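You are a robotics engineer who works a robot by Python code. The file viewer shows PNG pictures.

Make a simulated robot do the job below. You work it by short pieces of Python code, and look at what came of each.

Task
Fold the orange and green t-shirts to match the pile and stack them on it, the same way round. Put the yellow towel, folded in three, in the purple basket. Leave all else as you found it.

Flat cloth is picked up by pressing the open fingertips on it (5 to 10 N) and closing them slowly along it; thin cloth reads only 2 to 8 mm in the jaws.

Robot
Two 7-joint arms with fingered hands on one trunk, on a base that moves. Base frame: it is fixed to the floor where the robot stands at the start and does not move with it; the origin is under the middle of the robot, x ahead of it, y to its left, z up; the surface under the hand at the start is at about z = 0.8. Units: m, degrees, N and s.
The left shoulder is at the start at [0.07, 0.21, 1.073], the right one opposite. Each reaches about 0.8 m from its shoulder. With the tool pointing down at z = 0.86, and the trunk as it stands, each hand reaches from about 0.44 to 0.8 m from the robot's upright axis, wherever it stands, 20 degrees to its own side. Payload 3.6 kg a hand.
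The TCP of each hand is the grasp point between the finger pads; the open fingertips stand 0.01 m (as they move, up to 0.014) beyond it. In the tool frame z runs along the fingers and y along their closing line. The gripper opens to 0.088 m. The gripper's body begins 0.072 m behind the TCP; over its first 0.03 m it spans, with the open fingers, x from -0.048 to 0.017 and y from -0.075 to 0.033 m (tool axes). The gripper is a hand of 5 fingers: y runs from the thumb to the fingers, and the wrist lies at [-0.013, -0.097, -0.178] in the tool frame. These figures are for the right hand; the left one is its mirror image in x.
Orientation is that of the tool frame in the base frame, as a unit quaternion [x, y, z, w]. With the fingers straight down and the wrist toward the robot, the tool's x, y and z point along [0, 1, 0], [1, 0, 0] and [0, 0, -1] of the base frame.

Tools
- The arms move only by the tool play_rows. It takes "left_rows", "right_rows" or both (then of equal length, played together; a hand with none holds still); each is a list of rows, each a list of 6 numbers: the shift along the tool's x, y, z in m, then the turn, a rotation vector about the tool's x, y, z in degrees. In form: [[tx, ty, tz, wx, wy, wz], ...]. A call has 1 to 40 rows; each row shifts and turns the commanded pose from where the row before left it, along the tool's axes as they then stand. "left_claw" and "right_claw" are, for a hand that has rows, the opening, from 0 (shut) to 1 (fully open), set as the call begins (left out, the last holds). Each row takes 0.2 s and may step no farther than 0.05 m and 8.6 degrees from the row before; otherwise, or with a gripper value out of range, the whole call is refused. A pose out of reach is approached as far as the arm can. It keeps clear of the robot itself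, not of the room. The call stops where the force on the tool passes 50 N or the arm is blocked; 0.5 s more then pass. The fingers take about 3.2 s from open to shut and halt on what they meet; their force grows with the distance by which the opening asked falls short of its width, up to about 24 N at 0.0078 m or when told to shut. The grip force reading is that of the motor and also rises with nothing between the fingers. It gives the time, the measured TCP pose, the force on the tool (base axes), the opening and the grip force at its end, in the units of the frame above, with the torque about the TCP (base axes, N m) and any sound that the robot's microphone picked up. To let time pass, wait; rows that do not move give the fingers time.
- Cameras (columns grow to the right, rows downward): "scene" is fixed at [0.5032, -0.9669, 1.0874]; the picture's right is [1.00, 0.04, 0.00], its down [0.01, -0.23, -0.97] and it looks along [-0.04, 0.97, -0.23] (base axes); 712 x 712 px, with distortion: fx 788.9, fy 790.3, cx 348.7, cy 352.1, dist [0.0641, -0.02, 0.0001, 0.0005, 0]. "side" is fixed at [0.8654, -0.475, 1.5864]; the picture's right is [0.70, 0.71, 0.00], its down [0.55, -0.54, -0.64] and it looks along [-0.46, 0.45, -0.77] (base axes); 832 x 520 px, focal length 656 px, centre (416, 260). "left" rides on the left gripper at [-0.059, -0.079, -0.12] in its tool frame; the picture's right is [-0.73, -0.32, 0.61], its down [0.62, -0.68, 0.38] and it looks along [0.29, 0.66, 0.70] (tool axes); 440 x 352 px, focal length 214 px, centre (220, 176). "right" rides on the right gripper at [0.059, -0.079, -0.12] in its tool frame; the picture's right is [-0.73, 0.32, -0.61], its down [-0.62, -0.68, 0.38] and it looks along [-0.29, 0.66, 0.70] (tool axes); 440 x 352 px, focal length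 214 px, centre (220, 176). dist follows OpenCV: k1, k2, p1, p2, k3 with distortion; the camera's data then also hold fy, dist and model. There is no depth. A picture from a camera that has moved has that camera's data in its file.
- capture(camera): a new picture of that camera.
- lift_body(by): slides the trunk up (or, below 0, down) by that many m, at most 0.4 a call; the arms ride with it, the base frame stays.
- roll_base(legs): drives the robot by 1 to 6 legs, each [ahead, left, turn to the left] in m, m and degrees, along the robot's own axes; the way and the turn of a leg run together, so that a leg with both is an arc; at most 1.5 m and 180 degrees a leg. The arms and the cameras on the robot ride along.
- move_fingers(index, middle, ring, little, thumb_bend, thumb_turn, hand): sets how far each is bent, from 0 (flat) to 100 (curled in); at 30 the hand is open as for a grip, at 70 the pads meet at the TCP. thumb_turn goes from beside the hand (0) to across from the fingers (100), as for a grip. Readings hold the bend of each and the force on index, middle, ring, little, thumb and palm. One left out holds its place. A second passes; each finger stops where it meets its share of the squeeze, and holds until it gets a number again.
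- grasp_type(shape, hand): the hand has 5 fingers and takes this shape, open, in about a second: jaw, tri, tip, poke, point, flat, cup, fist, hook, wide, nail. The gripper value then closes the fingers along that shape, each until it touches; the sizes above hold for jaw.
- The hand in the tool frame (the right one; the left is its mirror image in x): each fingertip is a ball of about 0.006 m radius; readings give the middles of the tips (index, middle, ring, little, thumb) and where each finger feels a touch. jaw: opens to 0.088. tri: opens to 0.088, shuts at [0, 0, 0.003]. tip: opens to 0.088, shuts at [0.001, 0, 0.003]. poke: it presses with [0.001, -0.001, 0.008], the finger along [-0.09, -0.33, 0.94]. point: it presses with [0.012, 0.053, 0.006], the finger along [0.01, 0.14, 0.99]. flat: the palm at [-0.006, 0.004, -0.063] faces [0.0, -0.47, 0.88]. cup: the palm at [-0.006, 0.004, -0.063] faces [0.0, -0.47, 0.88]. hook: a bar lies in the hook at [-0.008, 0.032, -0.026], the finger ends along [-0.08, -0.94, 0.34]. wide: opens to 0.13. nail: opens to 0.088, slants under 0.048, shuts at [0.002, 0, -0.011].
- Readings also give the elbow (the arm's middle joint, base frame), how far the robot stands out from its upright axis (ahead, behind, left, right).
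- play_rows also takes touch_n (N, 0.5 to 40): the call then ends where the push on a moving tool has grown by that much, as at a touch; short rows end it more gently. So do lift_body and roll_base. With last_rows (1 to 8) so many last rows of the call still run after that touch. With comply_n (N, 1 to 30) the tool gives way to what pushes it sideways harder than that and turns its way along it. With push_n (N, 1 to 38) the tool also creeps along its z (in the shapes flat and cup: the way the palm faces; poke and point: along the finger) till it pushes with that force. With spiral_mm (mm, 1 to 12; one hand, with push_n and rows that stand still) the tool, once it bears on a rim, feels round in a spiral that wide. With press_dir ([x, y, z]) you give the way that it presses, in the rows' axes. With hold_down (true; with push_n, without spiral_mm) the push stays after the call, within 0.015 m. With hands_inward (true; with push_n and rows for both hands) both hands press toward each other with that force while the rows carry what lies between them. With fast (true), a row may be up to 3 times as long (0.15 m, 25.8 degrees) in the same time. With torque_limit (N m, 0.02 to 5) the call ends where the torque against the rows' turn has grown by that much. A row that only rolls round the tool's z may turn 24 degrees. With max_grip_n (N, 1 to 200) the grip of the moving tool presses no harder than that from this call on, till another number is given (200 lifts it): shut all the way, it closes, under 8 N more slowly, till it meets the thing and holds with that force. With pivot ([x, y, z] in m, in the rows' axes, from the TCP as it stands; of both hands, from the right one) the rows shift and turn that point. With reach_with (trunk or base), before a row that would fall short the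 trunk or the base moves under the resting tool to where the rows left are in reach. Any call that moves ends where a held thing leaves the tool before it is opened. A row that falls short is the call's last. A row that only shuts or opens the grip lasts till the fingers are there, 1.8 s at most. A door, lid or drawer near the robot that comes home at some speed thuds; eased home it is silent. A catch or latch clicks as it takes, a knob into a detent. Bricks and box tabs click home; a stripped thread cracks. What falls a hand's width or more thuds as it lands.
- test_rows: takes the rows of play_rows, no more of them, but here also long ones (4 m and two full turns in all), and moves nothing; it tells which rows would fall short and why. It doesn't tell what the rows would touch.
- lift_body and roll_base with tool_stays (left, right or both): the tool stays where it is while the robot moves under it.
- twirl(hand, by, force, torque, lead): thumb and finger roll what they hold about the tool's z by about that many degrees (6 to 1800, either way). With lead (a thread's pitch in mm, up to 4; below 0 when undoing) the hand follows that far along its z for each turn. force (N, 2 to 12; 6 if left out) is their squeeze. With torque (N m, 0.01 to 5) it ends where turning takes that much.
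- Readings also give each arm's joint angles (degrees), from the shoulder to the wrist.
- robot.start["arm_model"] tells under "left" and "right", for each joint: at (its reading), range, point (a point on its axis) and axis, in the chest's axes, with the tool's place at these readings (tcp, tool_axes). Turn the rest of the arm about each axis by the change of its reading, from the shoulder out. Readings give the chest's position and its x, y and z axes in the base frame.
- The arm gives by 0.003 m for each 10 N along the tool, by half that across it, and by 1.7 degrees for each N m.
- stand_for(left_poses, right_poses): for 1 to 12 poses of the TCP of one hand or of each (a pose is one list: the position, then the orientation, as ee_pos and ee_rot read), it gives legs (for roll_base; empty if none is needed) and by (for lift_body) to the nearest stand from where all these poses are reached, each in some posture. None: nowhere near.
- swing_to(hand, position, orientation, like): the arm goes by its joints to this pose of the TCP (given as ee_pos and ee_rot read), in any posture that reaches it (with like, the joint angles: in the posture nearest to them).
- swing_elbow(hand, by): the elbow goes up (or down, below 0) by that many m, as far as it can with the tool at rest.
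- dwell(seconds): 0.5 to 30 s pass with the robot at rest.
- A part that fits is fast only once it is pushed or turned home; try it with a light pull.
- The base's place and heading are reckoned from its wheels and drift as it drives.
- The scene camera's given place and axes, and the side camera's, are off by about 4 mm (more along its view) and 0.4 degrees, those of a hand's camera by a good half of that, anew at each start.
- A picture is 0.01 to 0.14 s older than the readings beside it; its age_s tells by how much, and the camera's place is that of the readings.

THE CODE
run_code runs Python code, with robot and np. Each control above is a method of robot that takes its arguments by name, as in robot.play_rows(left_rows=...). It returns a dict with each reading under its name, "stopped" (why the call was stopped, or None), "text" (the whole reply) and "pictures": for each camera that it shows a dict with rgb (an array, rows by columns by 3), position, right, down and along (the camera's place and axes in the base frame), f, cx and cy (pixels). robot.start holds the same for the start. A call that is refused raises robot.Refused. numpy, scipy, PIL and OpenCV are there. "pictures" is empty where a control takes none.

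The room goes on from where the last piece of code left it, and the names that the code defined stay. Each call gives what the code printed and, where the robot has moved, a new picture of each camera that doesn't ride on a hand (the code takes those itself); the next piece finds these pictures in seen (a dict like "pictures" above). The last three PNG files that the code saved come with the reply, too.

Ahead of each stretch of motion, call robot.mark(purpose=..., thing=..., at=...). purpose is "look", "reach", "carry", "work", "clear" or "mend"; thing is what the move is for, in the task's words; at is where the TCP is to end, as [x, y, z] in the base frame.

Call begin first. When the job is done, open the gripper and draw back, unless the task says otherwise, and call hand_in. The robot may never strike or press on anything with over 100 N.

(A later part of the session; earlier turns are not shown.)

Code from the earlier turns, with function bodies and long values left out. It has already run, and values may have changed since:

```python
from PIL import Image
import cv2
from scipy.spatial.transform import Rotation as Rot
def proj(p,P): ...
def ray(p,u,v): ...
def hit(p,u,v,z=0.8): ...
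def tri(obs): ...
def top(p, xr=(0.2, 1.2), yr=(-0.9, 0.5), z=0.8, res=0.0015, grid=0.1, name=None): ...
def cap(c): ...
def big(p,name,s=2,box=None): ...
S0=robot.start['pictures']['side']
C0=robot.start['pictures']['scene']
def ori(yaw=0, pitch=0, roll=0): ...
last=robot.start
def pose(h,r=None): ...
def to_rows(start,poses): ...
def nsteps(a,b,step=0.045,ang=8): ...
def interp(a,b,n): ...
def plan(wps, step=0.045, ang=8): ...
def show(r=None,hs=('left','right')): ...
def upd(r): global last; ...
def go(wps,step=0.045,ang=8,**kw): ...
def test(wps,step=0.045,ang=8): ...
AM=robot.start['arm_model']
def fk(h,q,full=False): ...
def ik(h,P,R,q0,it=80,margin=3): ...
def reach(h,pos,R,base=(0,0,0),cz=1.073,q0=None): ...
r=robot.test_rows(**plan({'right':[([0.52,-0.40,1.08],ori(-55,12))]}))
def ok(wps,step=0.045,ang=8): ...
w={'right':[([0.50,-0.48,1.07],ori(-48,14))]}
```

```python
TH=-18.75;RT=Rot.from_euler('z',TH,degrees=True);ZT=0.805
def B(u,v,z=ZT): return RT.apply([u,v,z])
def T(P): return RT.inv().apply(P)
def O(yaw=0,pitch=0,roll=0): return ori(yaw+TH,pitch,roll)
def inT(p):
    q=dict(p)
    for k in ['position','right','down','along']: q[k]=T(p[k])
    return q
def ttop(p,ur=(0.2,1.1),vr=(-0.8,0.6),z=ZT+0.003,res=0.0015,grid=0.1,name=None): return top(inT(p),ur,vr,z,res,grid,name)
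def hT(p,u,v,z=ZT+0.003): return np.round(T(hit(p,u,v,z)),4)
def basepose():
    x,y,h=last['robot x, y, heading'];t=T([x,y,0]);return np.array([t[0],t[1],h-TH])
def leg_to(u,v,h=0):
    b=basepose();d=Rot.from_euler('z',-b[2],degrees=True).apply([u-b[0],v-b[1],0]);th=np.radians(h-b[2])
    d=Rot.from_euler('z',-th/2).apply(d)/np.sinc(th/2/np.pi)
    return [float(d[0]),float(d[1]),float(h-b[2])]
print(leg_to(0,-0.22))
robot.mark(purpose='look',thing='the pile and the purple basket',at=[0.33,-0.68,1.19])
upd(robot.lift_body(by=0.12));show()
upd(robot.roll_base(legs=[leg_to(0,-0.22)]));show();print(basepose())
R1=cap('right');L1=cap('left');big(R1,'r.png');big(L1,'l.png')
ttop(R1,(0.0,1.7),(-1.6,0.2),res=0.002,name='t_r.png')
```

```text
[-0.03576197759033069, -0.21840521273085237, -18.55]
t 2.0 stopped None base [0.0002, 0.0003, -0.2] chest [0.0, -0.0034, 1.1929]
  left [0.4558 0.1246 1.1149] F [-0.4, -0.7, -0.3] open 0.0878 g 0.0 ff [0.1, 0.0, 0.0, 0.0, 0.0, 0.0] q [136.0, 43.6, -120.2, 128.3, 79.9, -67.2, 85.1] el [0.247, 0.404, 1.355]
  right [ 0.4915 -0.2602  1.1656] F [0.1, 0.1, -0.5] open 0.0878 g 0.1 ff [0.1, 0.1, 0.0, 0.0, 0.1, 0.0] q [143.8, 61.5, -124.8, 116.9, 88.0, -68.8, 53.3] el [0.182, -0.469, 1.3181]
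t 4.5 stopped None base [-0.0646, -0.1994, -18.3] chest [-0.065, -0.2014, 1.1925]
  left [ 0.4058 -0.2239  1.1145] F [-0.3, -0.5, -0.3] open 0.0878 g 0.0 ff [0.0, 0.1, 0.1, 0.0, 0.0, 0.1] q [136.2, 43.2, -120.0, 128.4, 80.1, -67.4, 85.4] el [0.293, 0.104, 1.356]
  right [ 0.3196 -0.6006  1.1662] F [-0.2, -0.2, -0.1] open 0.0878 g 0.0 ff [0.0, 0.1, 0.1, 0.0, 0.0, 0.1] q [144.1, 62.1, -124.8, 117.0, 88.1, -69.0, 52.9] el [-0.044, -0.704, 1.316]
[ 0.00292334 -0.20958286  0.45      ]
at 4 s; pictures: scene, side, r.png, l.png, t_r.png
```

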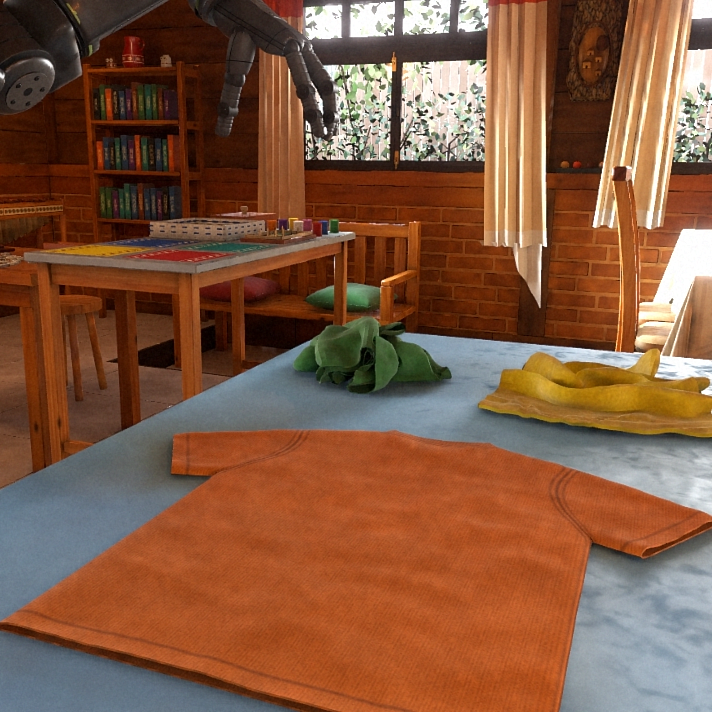

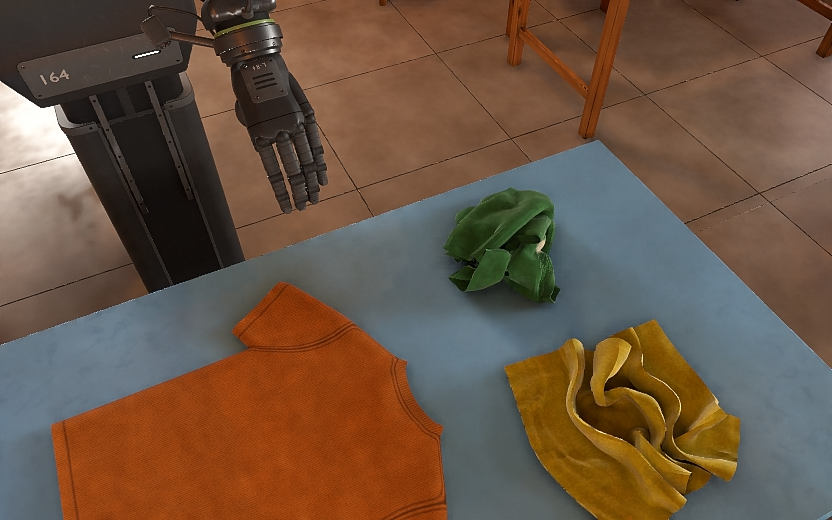

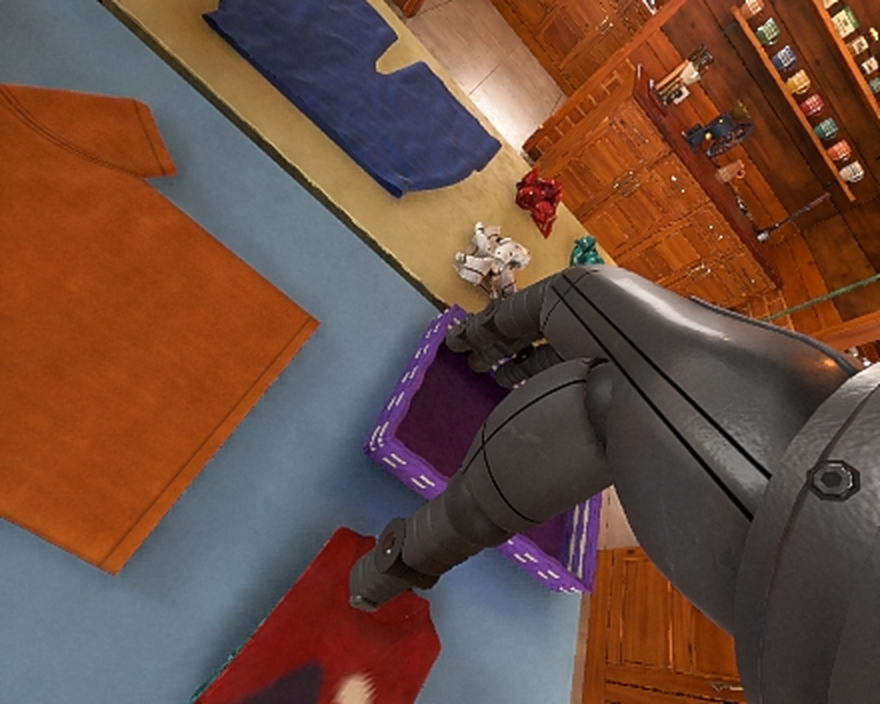

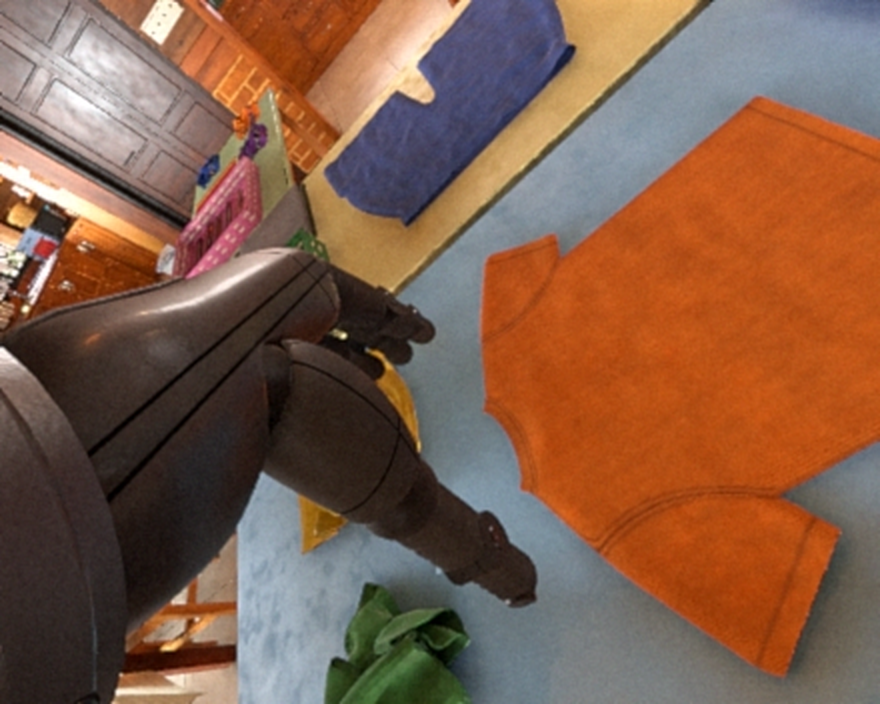

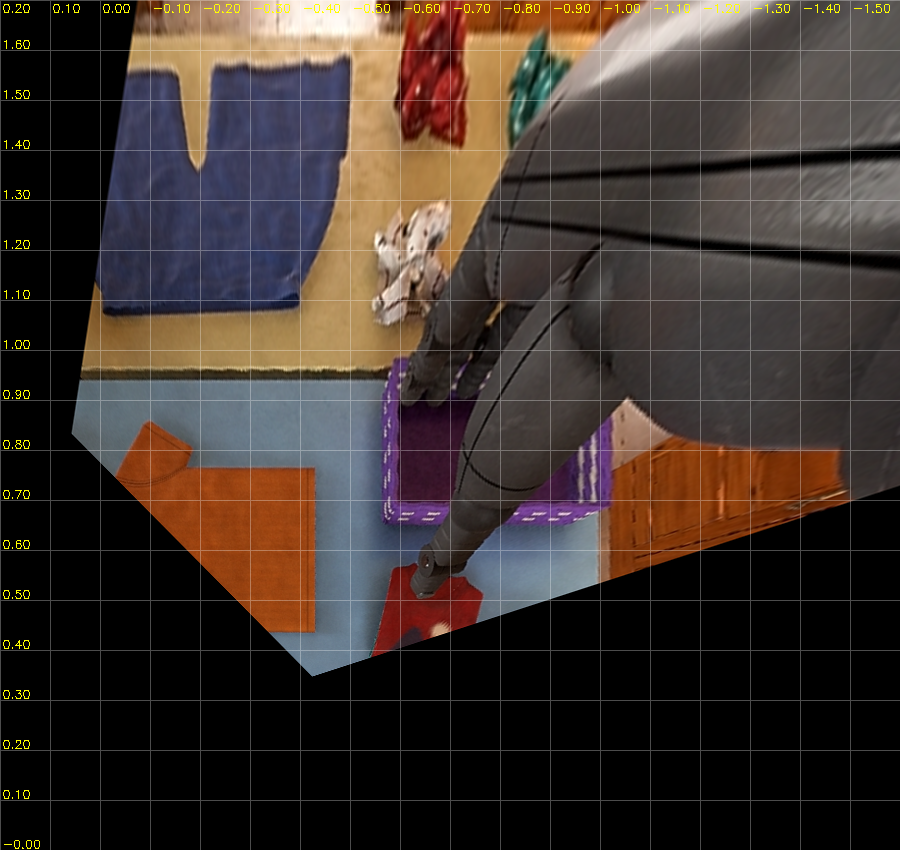

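```python
def campose(h,P,R):
    # camera model for a hand pose, from the present picture
    p={'left':L1,'right':R1}[h];P0,R0_=CAMREF[h]
    D=R*R0_.inv();q=dict(p)
    q['position']=np.array(P)+D.apply(p['position']-P0)
    for k in ['right','down','along']: q[k]=D.apply(p[k])
    return q
CAMREF={h:pose(h) for h in ['left','right']}
maskR=np.zeros((352,440),np.uint8)
cv2.fillPoly(maskR,[np.array([(220,165),(275,130),(310,130),(440,178),(440,352),(368,352),(360,305),(305,250),(185,310),(170,290),(228,232),(240,200),(225,180)])],1)
maskL=maskR[:,::-1]
def vis(h,P,R,pts):
    uv,z=proj(campose(h,P,R),pts);m=maskR if h=='right' else maskL
    good=(z>0)&(uv[:,0]>3)&(uv[:,0]<436)&(uv[:,1]>3)&(uv[:,1]<348)
    g=np.zeros(len(pts),bool);i=np.where(good)[0]
    g[i]=m[uv[i,1].astype(int),uv[i,0].astype(int)]==0
    return g.mean()
def rch(h,P,R,base=None,cz=None,q0=None,margin=3):
    return reach(h,P,R,base if base is not None else last['robot x, y, heading'],cz or last['chest position'][2],q0 if q0 is not None else last[h+'_joint angles'])
pts=np.array([B(u,v,0.83) for u in np.linspace(0.29,0.6,7) for v in np.linspace(-0.5,-0.78,7)])
res=[]
for u in [0.3,0.35,0.4,0.45,0.5]:
  for v in [-0.5,-0.55,-0.6,-0.65,-0.7,-0.75,-0.8]:
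    for z in [1.0,1.06,1.12]:
      for yaw in [-45,-30,-15,0,15]:
        for pit in [-30,-15,0]:
            f=vis('right',B(u,v,z),O(yaw,pit),pts)
            if f>0.9: res.append((f,u,v,z,yaw,pit))
print(len(res))
out=[]
for f,u,v,z,yaw,pit in res[:400]:
    q,e=rch('right',B(u,v,z),O(yaw,pit))
    if e<0.002: out.append((round(f,2),u,v,z,yaw,pit,np.round(q)))
for o in sorted(out,key=lambda o:-o[0])[:30]:print(o)
```

```text
239
(np.float64(1.0), 0.3, -0.6, 1.12, -45, -15, array([ 36., 133., -28., 137., 104., -68.,  71.]))
(np.float64(1.0), 0.3, -0.65, 1.06, -45, -15, array([ 39., 129., -45., 135.,  91., -61.,  68.]))
(np.float64(1.0), 0.3, -0.65, 1.06, -30, -15, array([ 45., 127., -50., 133.,  93., -59.,  50.]))
(np.float64(1.0), 0.3, -0.65, 1.12, -45, -30, array([ 28., 132., -32., 119., 119., -71.,  50.]))
(np.float64(1.0), 0.3, -0.65, 1.12, -45, -15, array([ 39., 133., -36., 130., 103., -67.,  61.]))
(np.float64(1.0), 0.3, -0.65, 1.12, -30, -15, array([ 44., 131., -39., 129., 105., -65.,  44.]))
(np.float64(1.0), 0.3, -0.65, 1.12, -15, -15, array([ 47., 129., -41., 127., 109., -64.,  26.]))
(np.float64(1.0), 0.3, -0.65, 1.12, 0, 0, array([ 74., 129., -59., 132., 105., -60.,   8.]))
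(np.float64(1.0), 0.3, -0.7, 1.12, -45, -30, array([ 27., 131., -36., 110., 120., -71.,  40.]))
(np.float64(1.0), 0.3, -0.7, 1.12, -15, -15, array([ 48., 129., -46., 118., 110., -64.,  16.]))
(np.float64(1.0), 0.3, -0.7, 1.12, 0, -15, array([ 49., 127., -47., 116., 116., -65.,  -2.]))
(np.float64(1.0), 0.3, -0.7, 1.12, 15, 0, array([ 74., 126., -63., 117., 118., -64., -23.]))
(np.float64(1.0), 0.3, -0.75, 1.12, 15, -30, array([ 23., 127., -35.,  98., 126., -73., -29.]))
(np.float64(1.0), 0.3, -0.8, 1.12, 15, -15, array([ 42., 121., -48.,  90., 127., -72., -39.]))
(np.float64(1.0), 0.35, -0.65, 1.06, -45, -15, array([ 24., 124., -32., 127.,  92., -60.,  71.]))
(np.float64(1.0), 0.35, -0.65, 1.12, -45, -15, array([ 25., 129., -25., 123., 103., -65.,  64.]))
(np.float64(1.0), 0.35, -0.65, 1.12, -30, -15, array([ 30., 126., -28., 122., 104., -64.,  47.]))
(np.float64(0.98), 0.3, -0.6, 1.12, -30, -15, array([ 41., 131., -31., 136., 105., -66.,  54.]))
(np.float64(0.98), 0.3, -0.65, 1.12, -30, -30, array([ 28., 131., -31., 118., 120., -71.,  35.]))
(np.float64(0.98), 0.3, -0.7, 1.06, -15, -15, array([ 53., 125., -58., 122., 100., -59.,  20.]))
(np.float64(0.98), 0.3, -0.7, 1.06, 0, -15, array([ 55., 124., -59., 120., 107., -60.,   0.]))
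(np.float64(0.98), 0.3, -0.7, 1.06, 0, 0, array([ 79., 128., -76., 125., 100., -53.,  -2.]))
(np.float64(0.98), 0.3, -0.7, 1.12, -30, -30, array([ 27., 130., -35., 109., 121., -71.,  25.]))
(np.float64(0.98), 0.3, -0.7, 1.12, -15, -30, array([ 26., 129., -35., 109., 122., -71.,  10.]))
(np.float64(0.98), 0.3, -0.7, 1.12, 0, -30, array([ 26., 129., -34., 108., 123., -72.,  -5.]))
(np.float64(0.98), 0.3, -0.7, 1.12, 0, 0, array([ 74., 128., -62., 122., 108., -60.,  -2.]))
(np.float64(0.98), 0.3, -0.75, 1.06, 0, -15, array([ 55., 122., -61., 109., 110., -61., -10.]))
(np.float64(0.98), 0.3, -0.75, 1.12, 0, -30, array([ 23., 127., -36.,  98., 125., -73., -14.]))
(np.float64(0.98), 0.3, -0.75, 1.12, 0, -15, array([ 48., 125., -49., 105., 118., -66., -12.]))
(np.float64(0.98), 0.3, -0.75, 1.12, 15, 0, array([ 72., 124., -64., 105., 122., -66., -33.]))
at 4 s; pictures: none, as the robot has not moved
```

```python
for cand in [(0.31,-0.70,1.09,0,-10),(0.32,-0.70,1.06,0,-8),(0.33,-0.72,1.06,10,0),(0.3,-0.7,1.06,0,0)]:
    w={'right':[(B(*cand[:3]),O(*cand[3:]))]}
    print(cand,vis('right',*w['right'][0],pts))
    if ok(w):
        robot.mark(purpose='look',thing='the pile',at=list(w['right'][0][0]))
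        go(w)
        R2=cap('right');big(R2,'r.png',2.5)
        ttop(R2,(0.2,1.0),(-1.05,-0.3),z=0.83,res=0.0008,grid=0.05,name='t_r.png')
        break
```

```text
(0.31, -0.7, 1.09, 0, -10) 0.9591836734693877
right hand would fall short: row 3, 4, 5, 6, 7 (row 3: joint 1, 3, 6 at its end (1 is at the shoulder); short by 0.009 m and 0.0 degrees; another posture of the arm reaches the last pose; with reach_with the robot looks for a place from which the rows are in reach)
(0.32, -0.7, 1.06, 0, -8) 0.9591836734693877
right hand would fall short: row 3, 4, 5, 6, 7 (row 3: joint 6 at its end (1 is at the shoulder); short by 0.004 m and 0.0 degrees; another posture of the arm reaches the last pose; with reach_with the robot looks for a place from which the rows are in reach)
(0.33, -0.72, 1.06, 10, 0) 0.9387755102040817
t 7.5 stopped None base [-0.0646, -0.1994, -18.3] chest [-0.0666, -0.2023, 1.1922]
  right [ 0.08   -0.7876  1.0604] F [0.7, 0.2, 0.1] open 0.0878 g 0.0 ff [0.0, 0.1, 0.0, 0.0, 0.0, 0.0] q [103.6, 119.2, -88.5, 115.8, 98.1, -68.6, -13.2] el [-0.27, -0.652, 1.164]
at 8 s; pictures: scene, side, r.png, t_r.png
```

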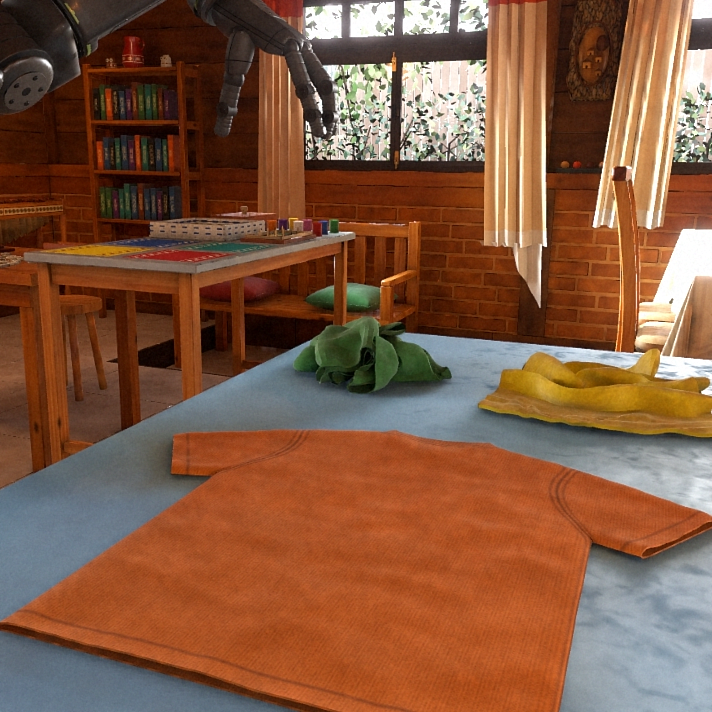

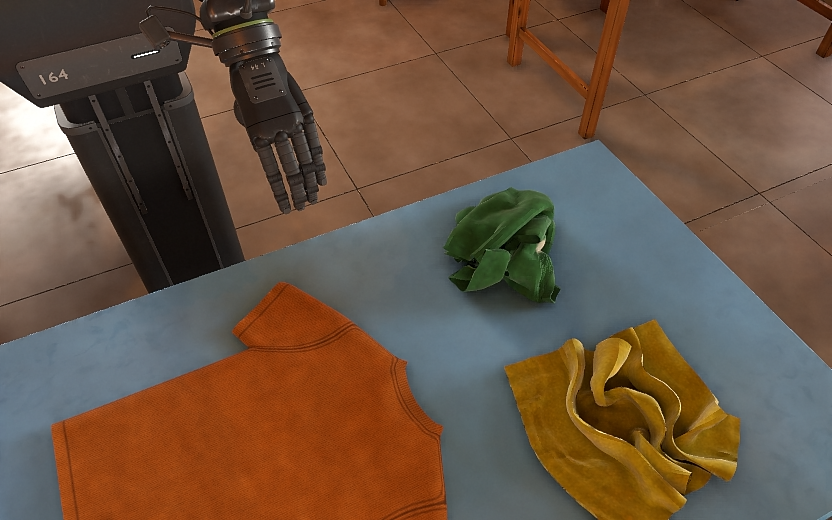

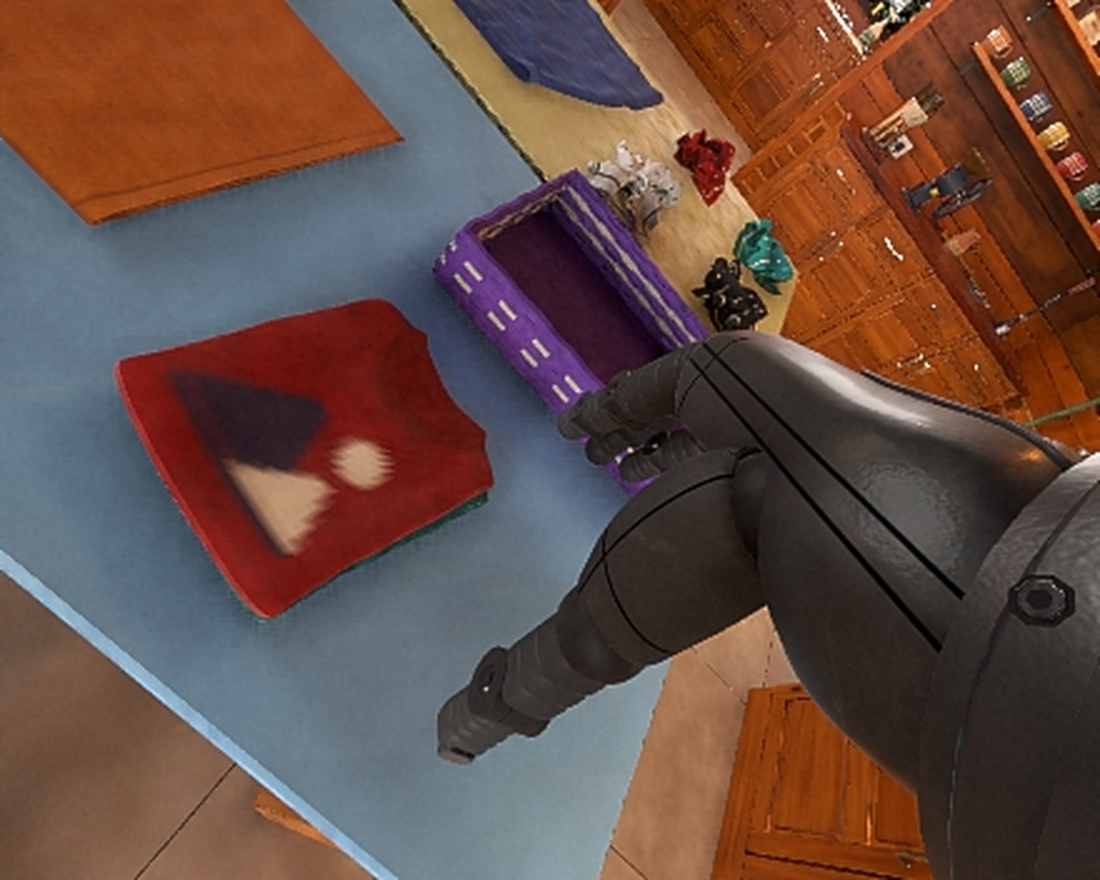

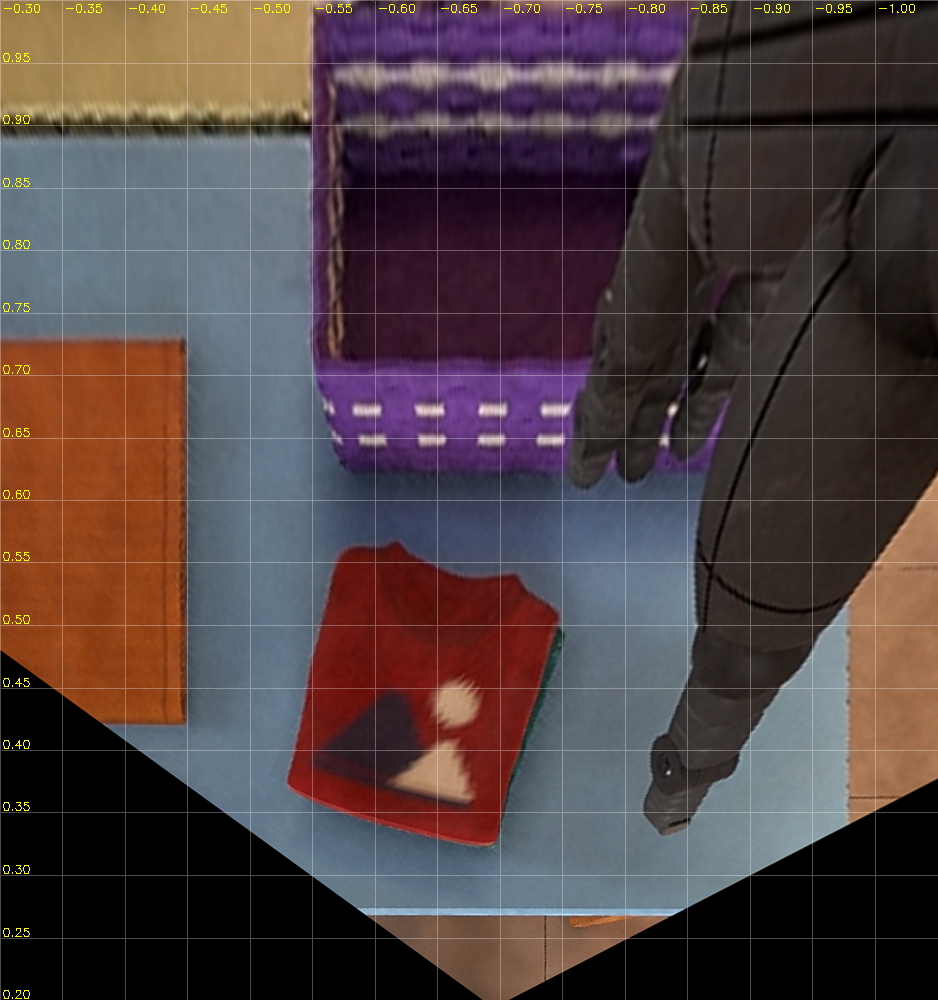

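```python
big(R2,'a.png',6,(35,105,210,260))
big(R1,'b.png',6,(80,240,240,352))
S1=seen['side'];C1=seen['scene']
def triT(obs):
    X,e=tri(obs);return np.round(T(X),4),np.round(e,4)
print('sun',triT([(R1,353/2,693/2),(R2,362/2.5,463/2.5)]))
print('left shoulder',triT([(R1,340/2,527/2),(R2,378/2.5,298/2.5)]))
print('right shoulder',triT([(R1,440/2,650/2),(R2,493/2.5,484/2.5)]))
print('hem near',triT([(R1,115/2,574/2),(R2,90/2.5,223/2.5),(S1,52,425)]))
print('hem far',triT([(R1,320/2,323/2),(R2,404/2.5,140/2.5),(L1,757/2,96/2)]))
print('basket far left rim',triT([(R1,457/2,305/2),(R2,577/2.5,170/2.5)]))
a=ttop(S1,(0.25,0.95),(-0.5,0.2),z=0.81,res=0.001,grid=0.05);b=ttop(L1,(0.25,0.95),(-0.5,0.2),z=0.81,res=0.001,grid=0.05)
Image.fromarray(np.hstack([a,b])).save('c.png')
```

```text
sun (array([ 0.4374, -0.6653,  0.8311]), array([0.0006, 0.0006]))
left shoulder (array([ 0.5527, -0.5746,  0.8354]), array([0.0024, 0.0024]))
right shoulder (array([ 0.5045, -0.7463,  0.8348]), array([0.0003, 0.0003]))
hem near (array([ 0.4351, -0.4297,  0.8064]), array([0.0019, 0.0017, 0.0022]))
hem far (array([ 0.77  , -0.4301,  0.8011]), array([0.0001, 0.0012, 0.0012]))
basket far left rim (array([ 0.9095, -0.5687,  0.8691]), array([0.0008, 0.0008]))
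at 8 s; pictures: a.png, b.png, c.png
```

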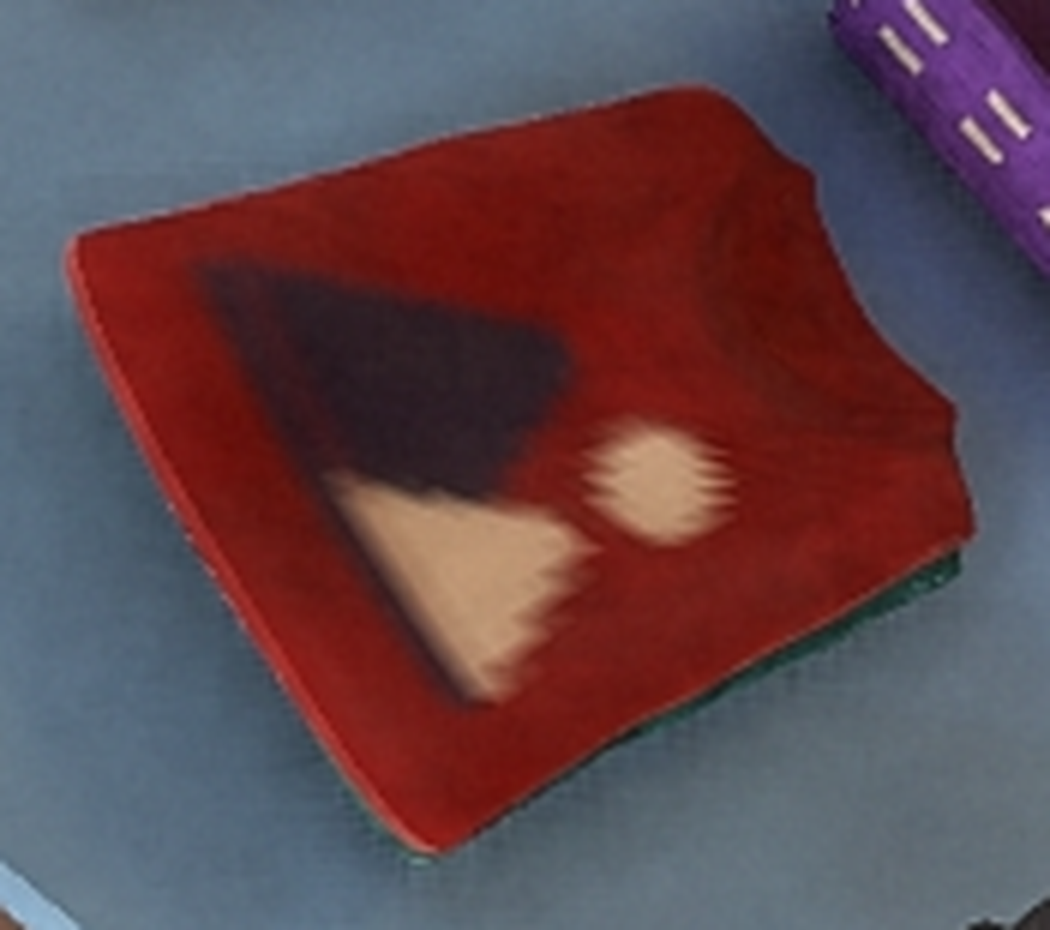

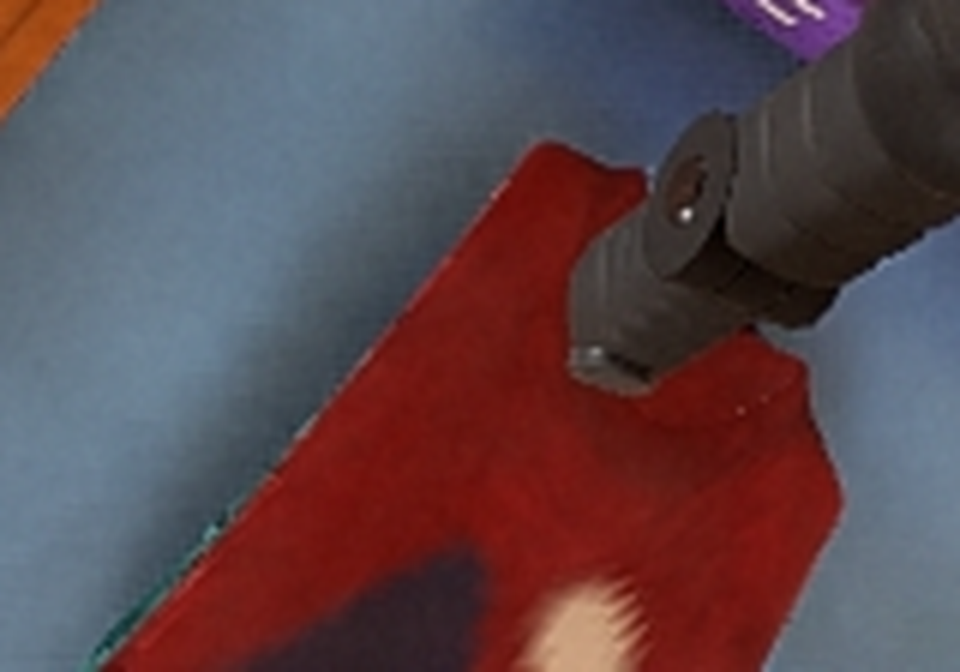

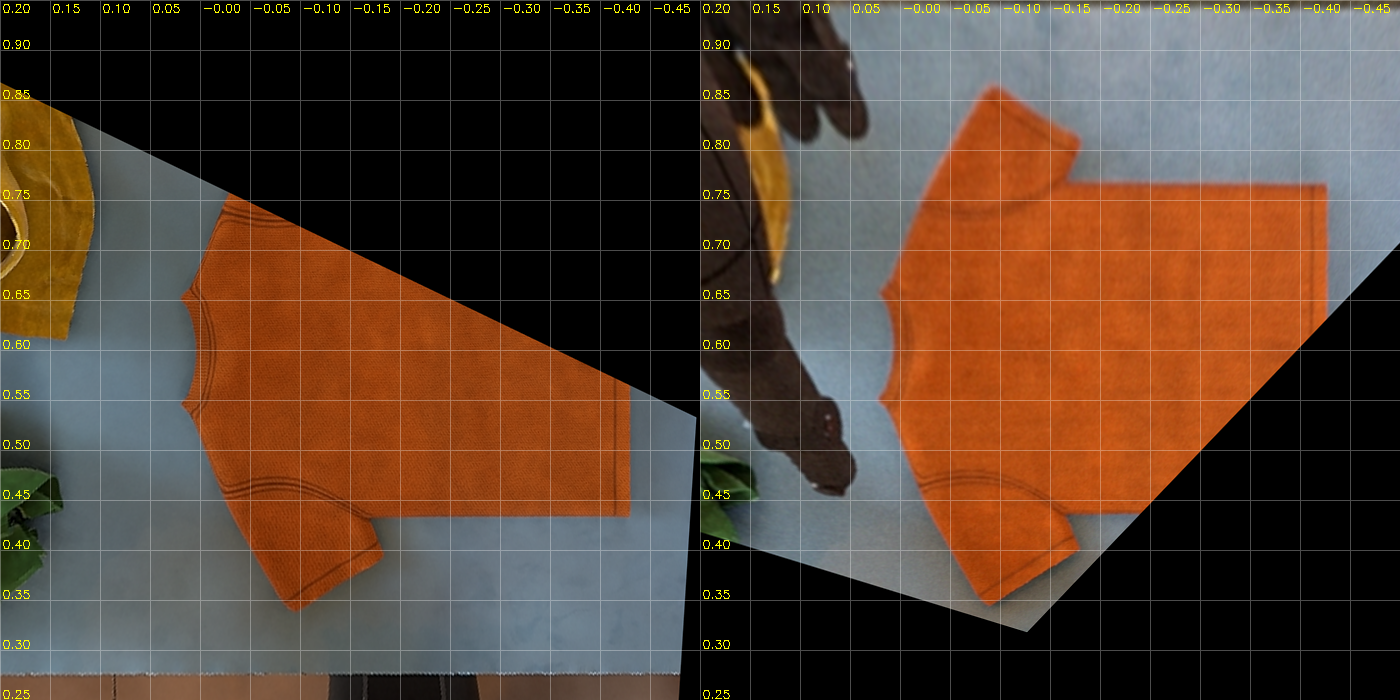

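```python
def bworld(u,v,h=0):
    p=B(u,v);return (p[0],p[1],h+TH)
def chk(h,lst,base,cz,q0=None):
    s='';q=q0 if q0 is not None else last[h+'_joint angles']
    for (u,v,z,yaw,pit,*ro) in lst:
        q,e=reach(h,B(u,v,z),O(yaw,pit,*ro),bworld(*base),cz,q)
        s+='#' if e<0.002 else '.'
    return s,np.round(q)
us=np.arange(0.33,0.9,0.04);print(np.round(us,2))
for cz in [1.1,1.19,1.26]:
  for bu in [-0.08,0,0.08]:
    for yaw in [0,20,40]:
        print(cz,bu,yaw,chk('left',[(u,-0.115,0.815,-yaw,0) for u in us],(bu,-0.21),cz)[0],chk('right',[(u,-0.405,0.815,yaw,0) for u in us],(bu,-0.21),cz,AM['right']['at'])[0])
```

```text
[0.33 0.37 0.41 0.45 0.49 0.53 0.57 0.61 0.65 0.69 0.73 0.77 0.81 0.85
 0.89]
1.1 -0.08 0 #########...... #########......
1.1 -0.08 20 #########...... #########......
1.1 -0.08 40 ########....... ########.......
1.1 0 0 ..#########.... ..#########....
1.1 0 20 ..#########.... ..#########....
1.1 0 40 .#########..... .#########.....
1.1 0.08 0 ....#########.. ....#########..
1.1 0.08 20 ....#########.. ....#########..
1.1 0.08 40 ...#########... ...#########...
1.19 -0.08 0 .#######....... #########......
1.19 -0.08 20 ########....... ########.......
1.19 -0.08 40 ########....... ########.......
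1.19 0 0 ...#######..... ###########....
1.19 0 20 ##########..... ##########.....
1.19 0 40 ##########..... ##########.....
1.19 0.08 0 .....#######... ..###########..
1.19 0.08 20 ..##########... ..##########...
1.19 0.08 40 ..##########... .###########...
1.26 -0.08 0 ########....... ########.......
1.26 -0.08 20 ########....... ########.......
1.26 -0.08 40 #######........ #######........
1.26 0 0 .#########..... ##########.....
1.26 0 20 ##########..... ##########.....
1.26 0 40 #########...... #########......
1.26 0.08 0 ############... ############...
1.26 0.08 20 ############... ############...
1.26 0.08 40 ###########.... ###########....
at 8 s; pictures: none, as the robot has not moved
```

```python
def tp(h): return np.round(T(pose(h)[0]),4)
def show(r=None,hs=('left','right')):
    r=r or last
    print('t',r['t'],'stopped',r['stopped'],'base',np.round(basepose(),3),'cz',r['chest position'][2])
    for h in hs:
        print(' ',h,np.round(T(r[h+'_ee_pos']),4),'F',np.round(T(r[h+'_wrist_force']),1),'open',r[h+'_opening'],'g',r[h+'_gripper_force'],'ff',r[h+'_finger forces'],'q',np.round(r[h+'_joint angles']).astype(int).tolist())
def tips(h):
    P,R=pose(h);return np.round(T(P+R.apply(np.array(last[h+'_fingertips']))),4)
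def W(u,v,z,yaw=0,pit=0,ro=0): return (B(u,v,z),O(yaw,pit,ro))
robot.mark(purpose='reach',thing='orange t-shirt, near sleeve and hem corner',at=list(B(0.38,-0.115,0.84)))
upd(robot.lift_body(by=0.06))
w={'left':[W(0.382,-0.115,0.845)],'right':[W(0.463,-0.402,0.845)]}
if ok(w):
    go(w,left_claw=0.4,right_claw=0.4)
    print(tips('left'));print(tips('right'));print(last['left_fingertips'])
    L=cap('left');R=cap('right');Image.fromarray(np.hstack([L['rgb'],R['rgb']])).resize((1760,704),Image.LANCZOS).save('h.png')
```

```text
t 11.3 stopped None base [ 0.003 -0.21   0.45 ] cz 1.2525
  left [ 0.3816 -0.1141  0.8458] F [-0.1 -0.1  0.2] open 0.0356 g 0.1 ff [0.1, 0.0, 0.1, 0.0, 0.0, 0.0] q [86, 25, -138, 125, 17, -74, 130]
  right [ 0.4607 -0.4011  0.8457] F [ 0.5 -0.   0. ] open 0.0356 g 0.2 ff [0.1, 0.1, 0.0, 0.1, 0.1, 0.0] q [76, 51, -119, 116, 17, -58, 99]
[[ 0.4045 -0.1187  0.8424]
 [ 0.4052 -0.1045  0.8423]
 [ 0.4062 -0.0904  0.846 ]
 [ 0.4079 -0.0777  0.856 ]
 [ 0.3573 -0.1139  0.8439]]
[[ 0.4844 -0.3956  0.8429]
 [ 0.4845 -0.4094  0.8427]
 [ 0.4848 -0.4239  0.846 ]
 [ 0.4869 -0.4371  0.8556]
 [ 0.4368 -0.401   0.8443]]
[[-0.0046, 0.0229, 0.0035], [0.0096, 0.0236, 0.0035], [0.0237, 0.0246, -0.0002], [0.0363, 0.0263, -0.0103], [0.0002, -0.0243, 0.0018]]
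at 11 s; pictures: scene, side, h.png
```

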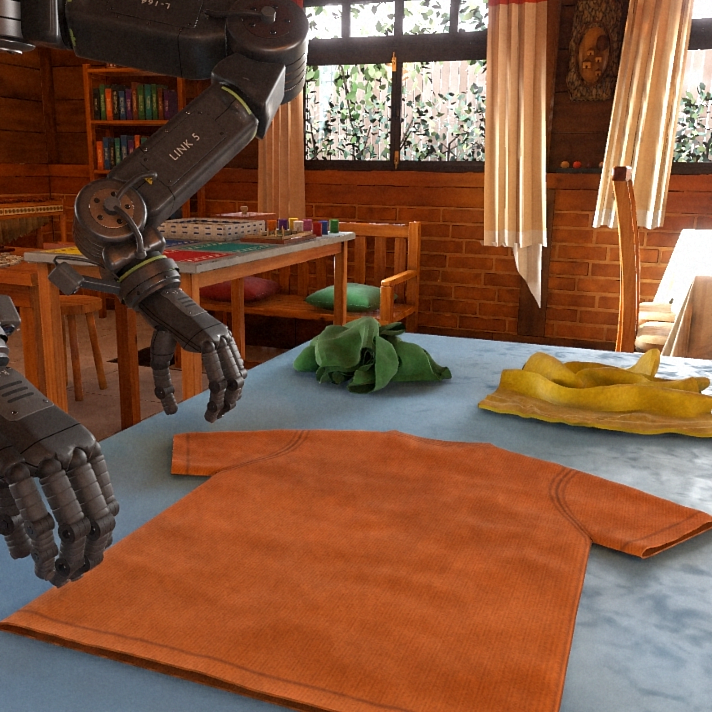

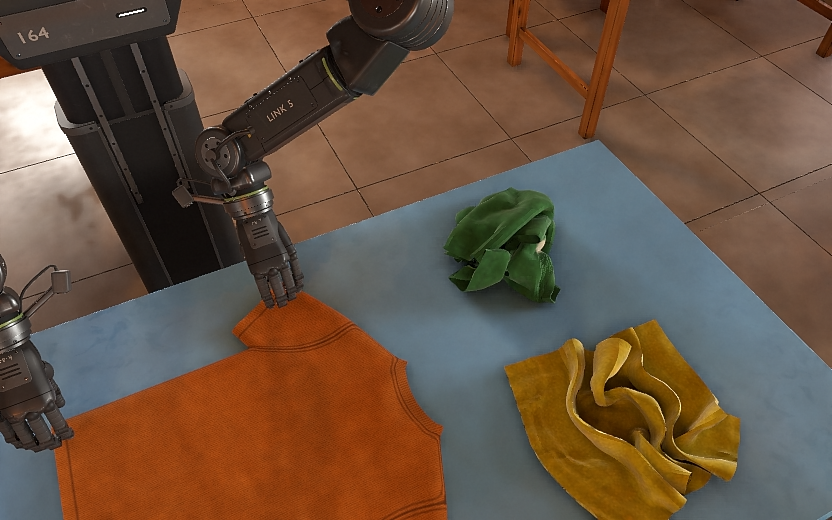

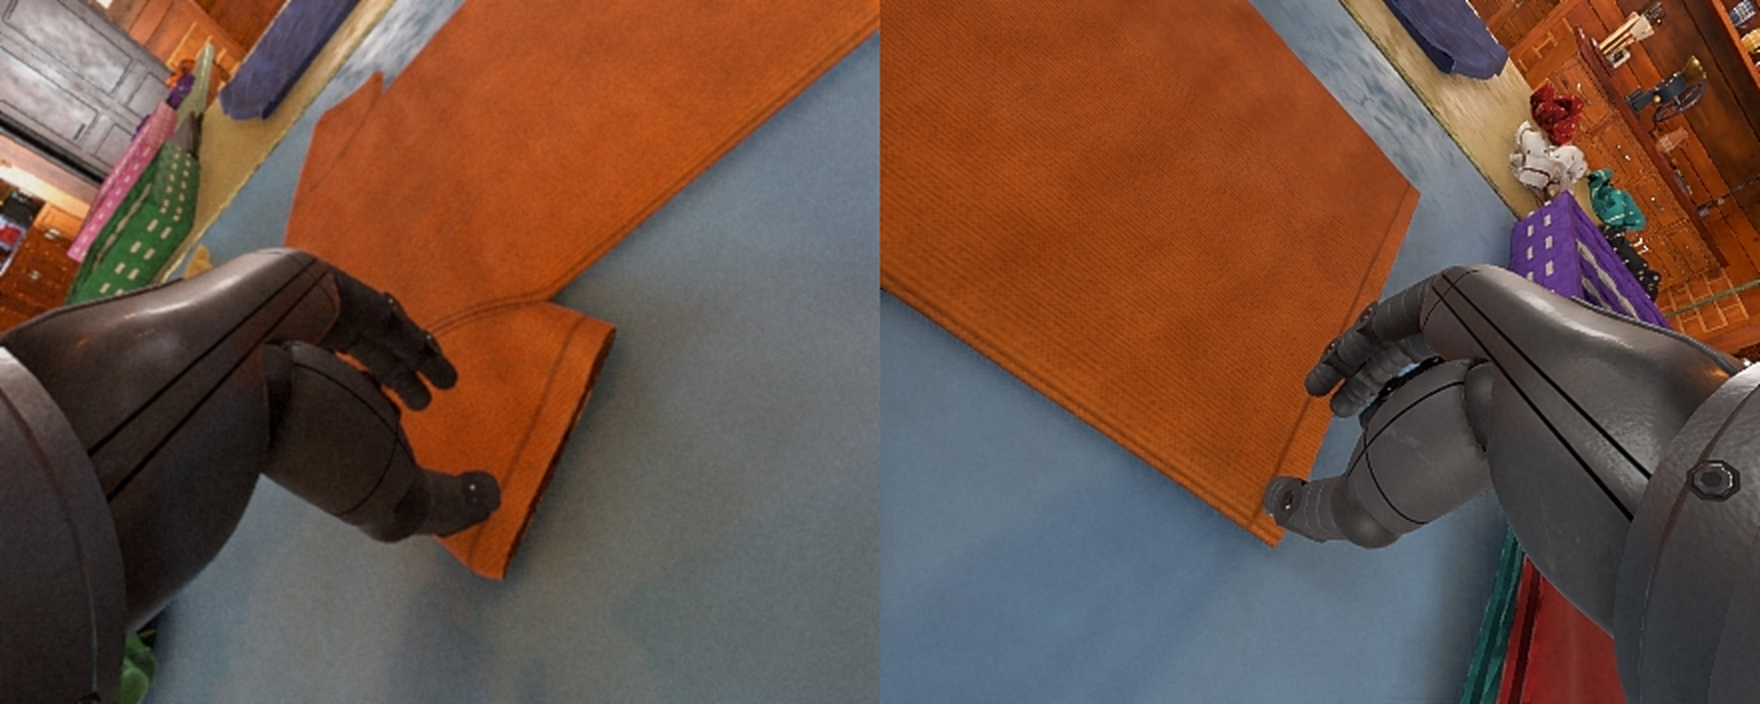

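```python
print('sleeve tip',hT(L,502/2,579/2),'cuff2',hT(L,616/2,326/2),'hem',hT(R,(1275-880)/2,546/2))
def hands(name='h.png',s=2):
    global L,R
    L=cap('left');R=cap('right');Image.fromarray(np.hstack([L['rgb'],R['rgb']])).resize((int(880*s),int(352*s)),Image.LANCZOS).save(name)
w={'left':[W(0.383,-0.115,0.825,0,-2),W(0.383,-0.115,0.805,0,-2)],'right':[W(0.464,-0.402,0.825,0,-2),W(0.464,-0.402,0.805,0,-2)]}
go(w,step=0.01,touch_n=3)
print(last['text'])
print(tips('left'));print(tips('right'))
```

```text
sleeve tip [ 0.3435 -0.0907  0.808 ] cuff2 [ 0.4009 -0.1811  0.808 ] hem [ 0.4347 -0.4261  0.808 ]
t 13.6 stopped stopped in row 5 (right hand): the force on the tool changed by as much as was asked; the commanded pose now lies on the row's line, as far along as the tool got base [ 0.003 -0.21   0.45 ] cz 1.2526
  left [ 0.383  -0.1153  0.8125] F [-0.5  0.2  1.4] open 0.0359 g 0.1 ff [0.1, 0.1, 0.0, 0.1, 0.0, 0.1] q [78, 27, -134, 119, 16, -72, 125]
  right [ 0.4642 -0.4017  0.8127] F [0.2 0.1 1.2] open 0.0354 g 0.1 ff [0.0, 0.0, 0.0, 0.0, 0.0, 0.0] q [72, 48, -119, 109, 17, -54, 100]
t: 13.6
left_ee_pos: [0.3256, -0.2323, 0.8125]
left_ee_rot: [0.812, 0.583, -0.009, -0.016]
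left_wrist_force: [-0.4, 0.3, 1.4]
left_torque: [-0.05, -0.09, 0.0]
left_opening: 0.0359
left_gripper_force: 0.1
left_shape: jaw
left_bend: [54.0, 54.0, 54.0, 54.0, 53.0, 100.0]
left_finger forces: [0.1, 0.1, 0.0, 0.1, 0.0, 0.1]
left_fingertips: [[-0.0046, 0.0229, 0.0035], [0.0086, 0.0229, 0.0028], [0.0237, 0.0246, -0.0002], [0.0363, 0.0263, -0.0103], [0.0002, -0.0243, 0.0018]]
left_joint angles: [78.5, 26.7, -134.4, 118.7, 16.0, -71.5, 124.8]
left_elbow: [0.362, 0.005, 1.176]
right_ee_pos: [0.3104, -0.5296, 0.8127]
right_ee_rot: [0.812, 0.583, -0.009, -0.014]
right_wrist_force: [0.2, 0.0, 1.2]
right_torque: [0.0, 0.03, 0.02]
right_opening: 0.0354
right_gripper_force: 0.1
right_shape: jaw
right_bend: [55.0, 55.0, 54.0, 54.0, 53.0, 100.0]
right_finger forces: [0.0, 0.0, 0.0, 0.0, 0.0, 0.0]
right_fingertips: [[0.0053, 0.0238, 0.0028], [-0.0087, 0.0229, 0.0034], [-0.023, 0.0239, -0.0002], [-0.0362, 0.0259, -0.0098], [0.0003, -0.0239, 0.0014]]
right_joint angles: [71.8, 48.2, -119.0, 109.1, 16.7, -53.8, 99.7]
right_elbow: [0.064, -0.688, 1.17]
left joints allow a turn about the tool's z of: [360.0, -60.0]
right joints allow a turn about the tool's z of: [110.0, -60.0]
trunk travel left (down, up): [-0.788, 0.152]
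robot x, y, heading: [-0.0646, -0.1994, -18.3]
stands out: [0.52, 0.27, 0.4, 0.5]
chest position: [-0.065, -0.2021, 1.2526]
chest axes: [[0.9498, -0.3128, -0.0025], [0.3128, 0.9498, 0.0004], [0.0022, -0.0012, 1.0]]
stopped in row 5 (right hand): the force on the tool changed by as much as was asked; the commanded pose now lies on the row's line, as far along as the tool got
[[ 0.4058 -0.1199  0.8081]
 [ 0.4058 -0.1067  0.8089]
 [ 0.4075 -0.0916  0.8119]
 [ 0.4096 -0.079   0.822 ]
 [ 0.3586 -0.1152  0.8116]]
[[ 0.4878 -0.3964  0.8091]
 [ 0.487  -0.4104  0.8085]
 [ 0.4881 -0.4247  0.8121]
 [ 0.4904 -0.4379  0.8216]
 [ 0.4402 -0.4015  0.8121]]
at 14 s; pictures: scene, side
```

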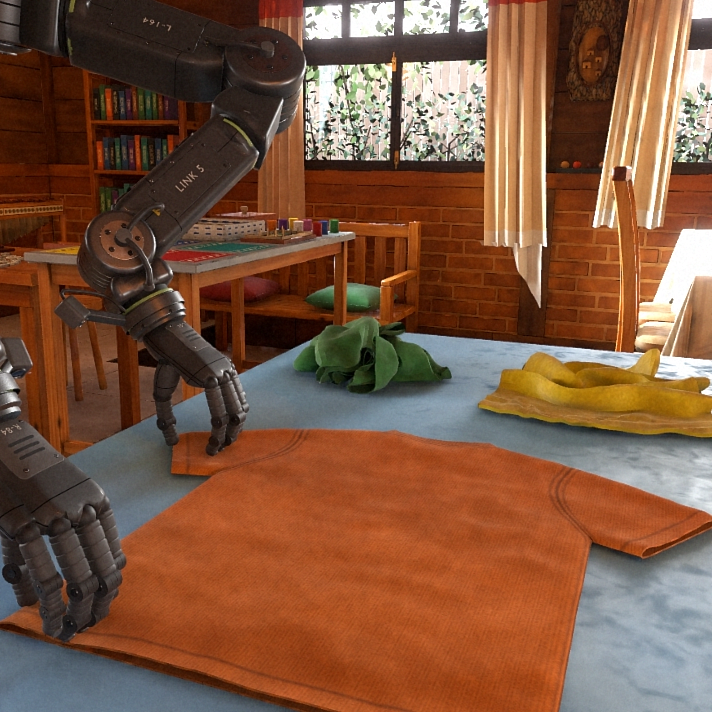

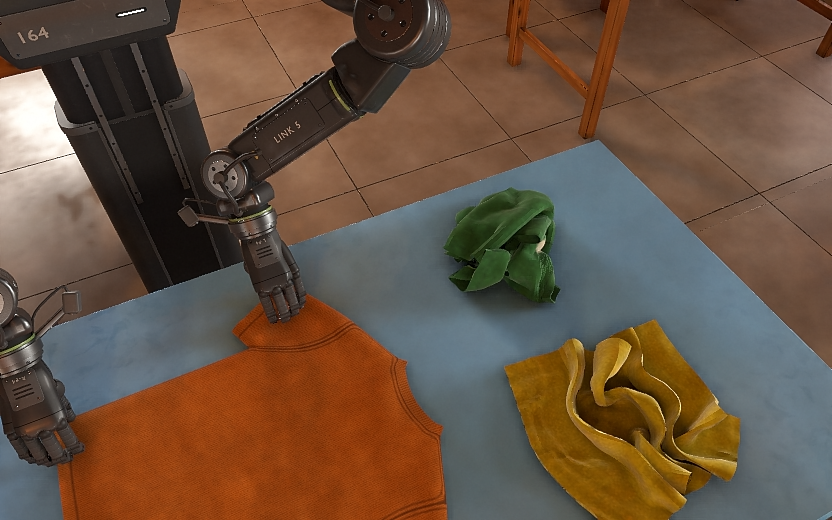

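```python
Z=[0,0,0,0,0,0]
def rel(h,R1,n):
    rv=(pose(h)[1].inv()*R1).as_rotvec(degrees=True)/n
    return [[0,0,0]+[float(x) for x in rv]]*n
upd(robot.play_rows(left_rows=rel('left',O(0,2),2)+[Z]*3,right_rows=rel('right',O(0,2),2)+[Z]*3,push_n=7));show()
print(tips('left'));print(tips('right'))
upd(robot.play_rows(left_rows=[Z]*8,right_rows=[Z]*8,left_claw=0,right_claw=0,push_n=7));show()
print(tips('left'));print(tips('right'))
hands()
```

```text
t 14.9 stopped None base [ 0.003 -0.21   0.45 ] cz 1.2529
  left [ 0.3828 -0.1158  0.8115] F [-1.1 -0.8  7.6] open 0.0348 g 0.1 ff [0.0, 0.1, 0.1, 0.1, 0.0, 0.1] q [77, 26, -135, 119, 11, -75, 127]
  right [ 0.4637 -0.4019  0.8114] F [-0.4  0.4  7.3] open 0.0363 g 0.1 ff [0.1, 0.1, 0.0, 0.1, 0.0, 0.0] q [69, 49, -118, 110, 10, -56, 103]
[[ 0.4058 -0.1204  0.8087]
 [ 0.4058 -0.1071  0.8094]
 [ 0.4074 -0.092   0.8124]
 [ 0.4087 -0.0794  0.8225]
 [ 0.3586 -0.1158  0.8073]]
[[ 0.487  -0.3969  0.8099]
 [ 0.487  -0.4112  0.8084]
 [ 0.4875 -0.4249  0.8124]
 [ 0.4892 -0.4381  0.8221]
 [ 0.4398 -0.4016  0.8093]]
t 18.6 stopped None base [ 0.003 -0.21   0.45 ] cz 1.2527
  left [ 0.3828 -0.115   0.8121] F [-1.4  0.4  6.9] open 0.0 g 23.7 ff [0.1, 0.0, 0.0, 0.0, 0.0, 0.0] q [77, 27, -135, 119, 11, -75, 127]
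  right [ 0.464  -0.4026  0.8125] F [-0.2 -0.2  7.1] open 0.0 g 24.3 ff [0.0, 0.0, 0.0, 0.0, 0.0, 0.0] q [69, 49, -118, 110, 10, -56, 103]
[[ 0.3873 -0.1216  0.8078]
 [ 0.3871 -0.1079  0.8079]
 [ 0.3822 -0.0919  0.8112]
 [ 0.3822 -0.0789  0.8219]
 [ 0.378  -0.115   0.8081]]
[[ 0.4686 -0.3967  0.8085]
 [ 0.4658 -0.4112  0.8082]
 [ 0.4632 -0.4249  0.812 ]
 [ 0.464  -0.4384  0.8228]
 [ 0.4564 -0.4027  0.8082]]
at 19 s; pictures: scene, side, h.png
```

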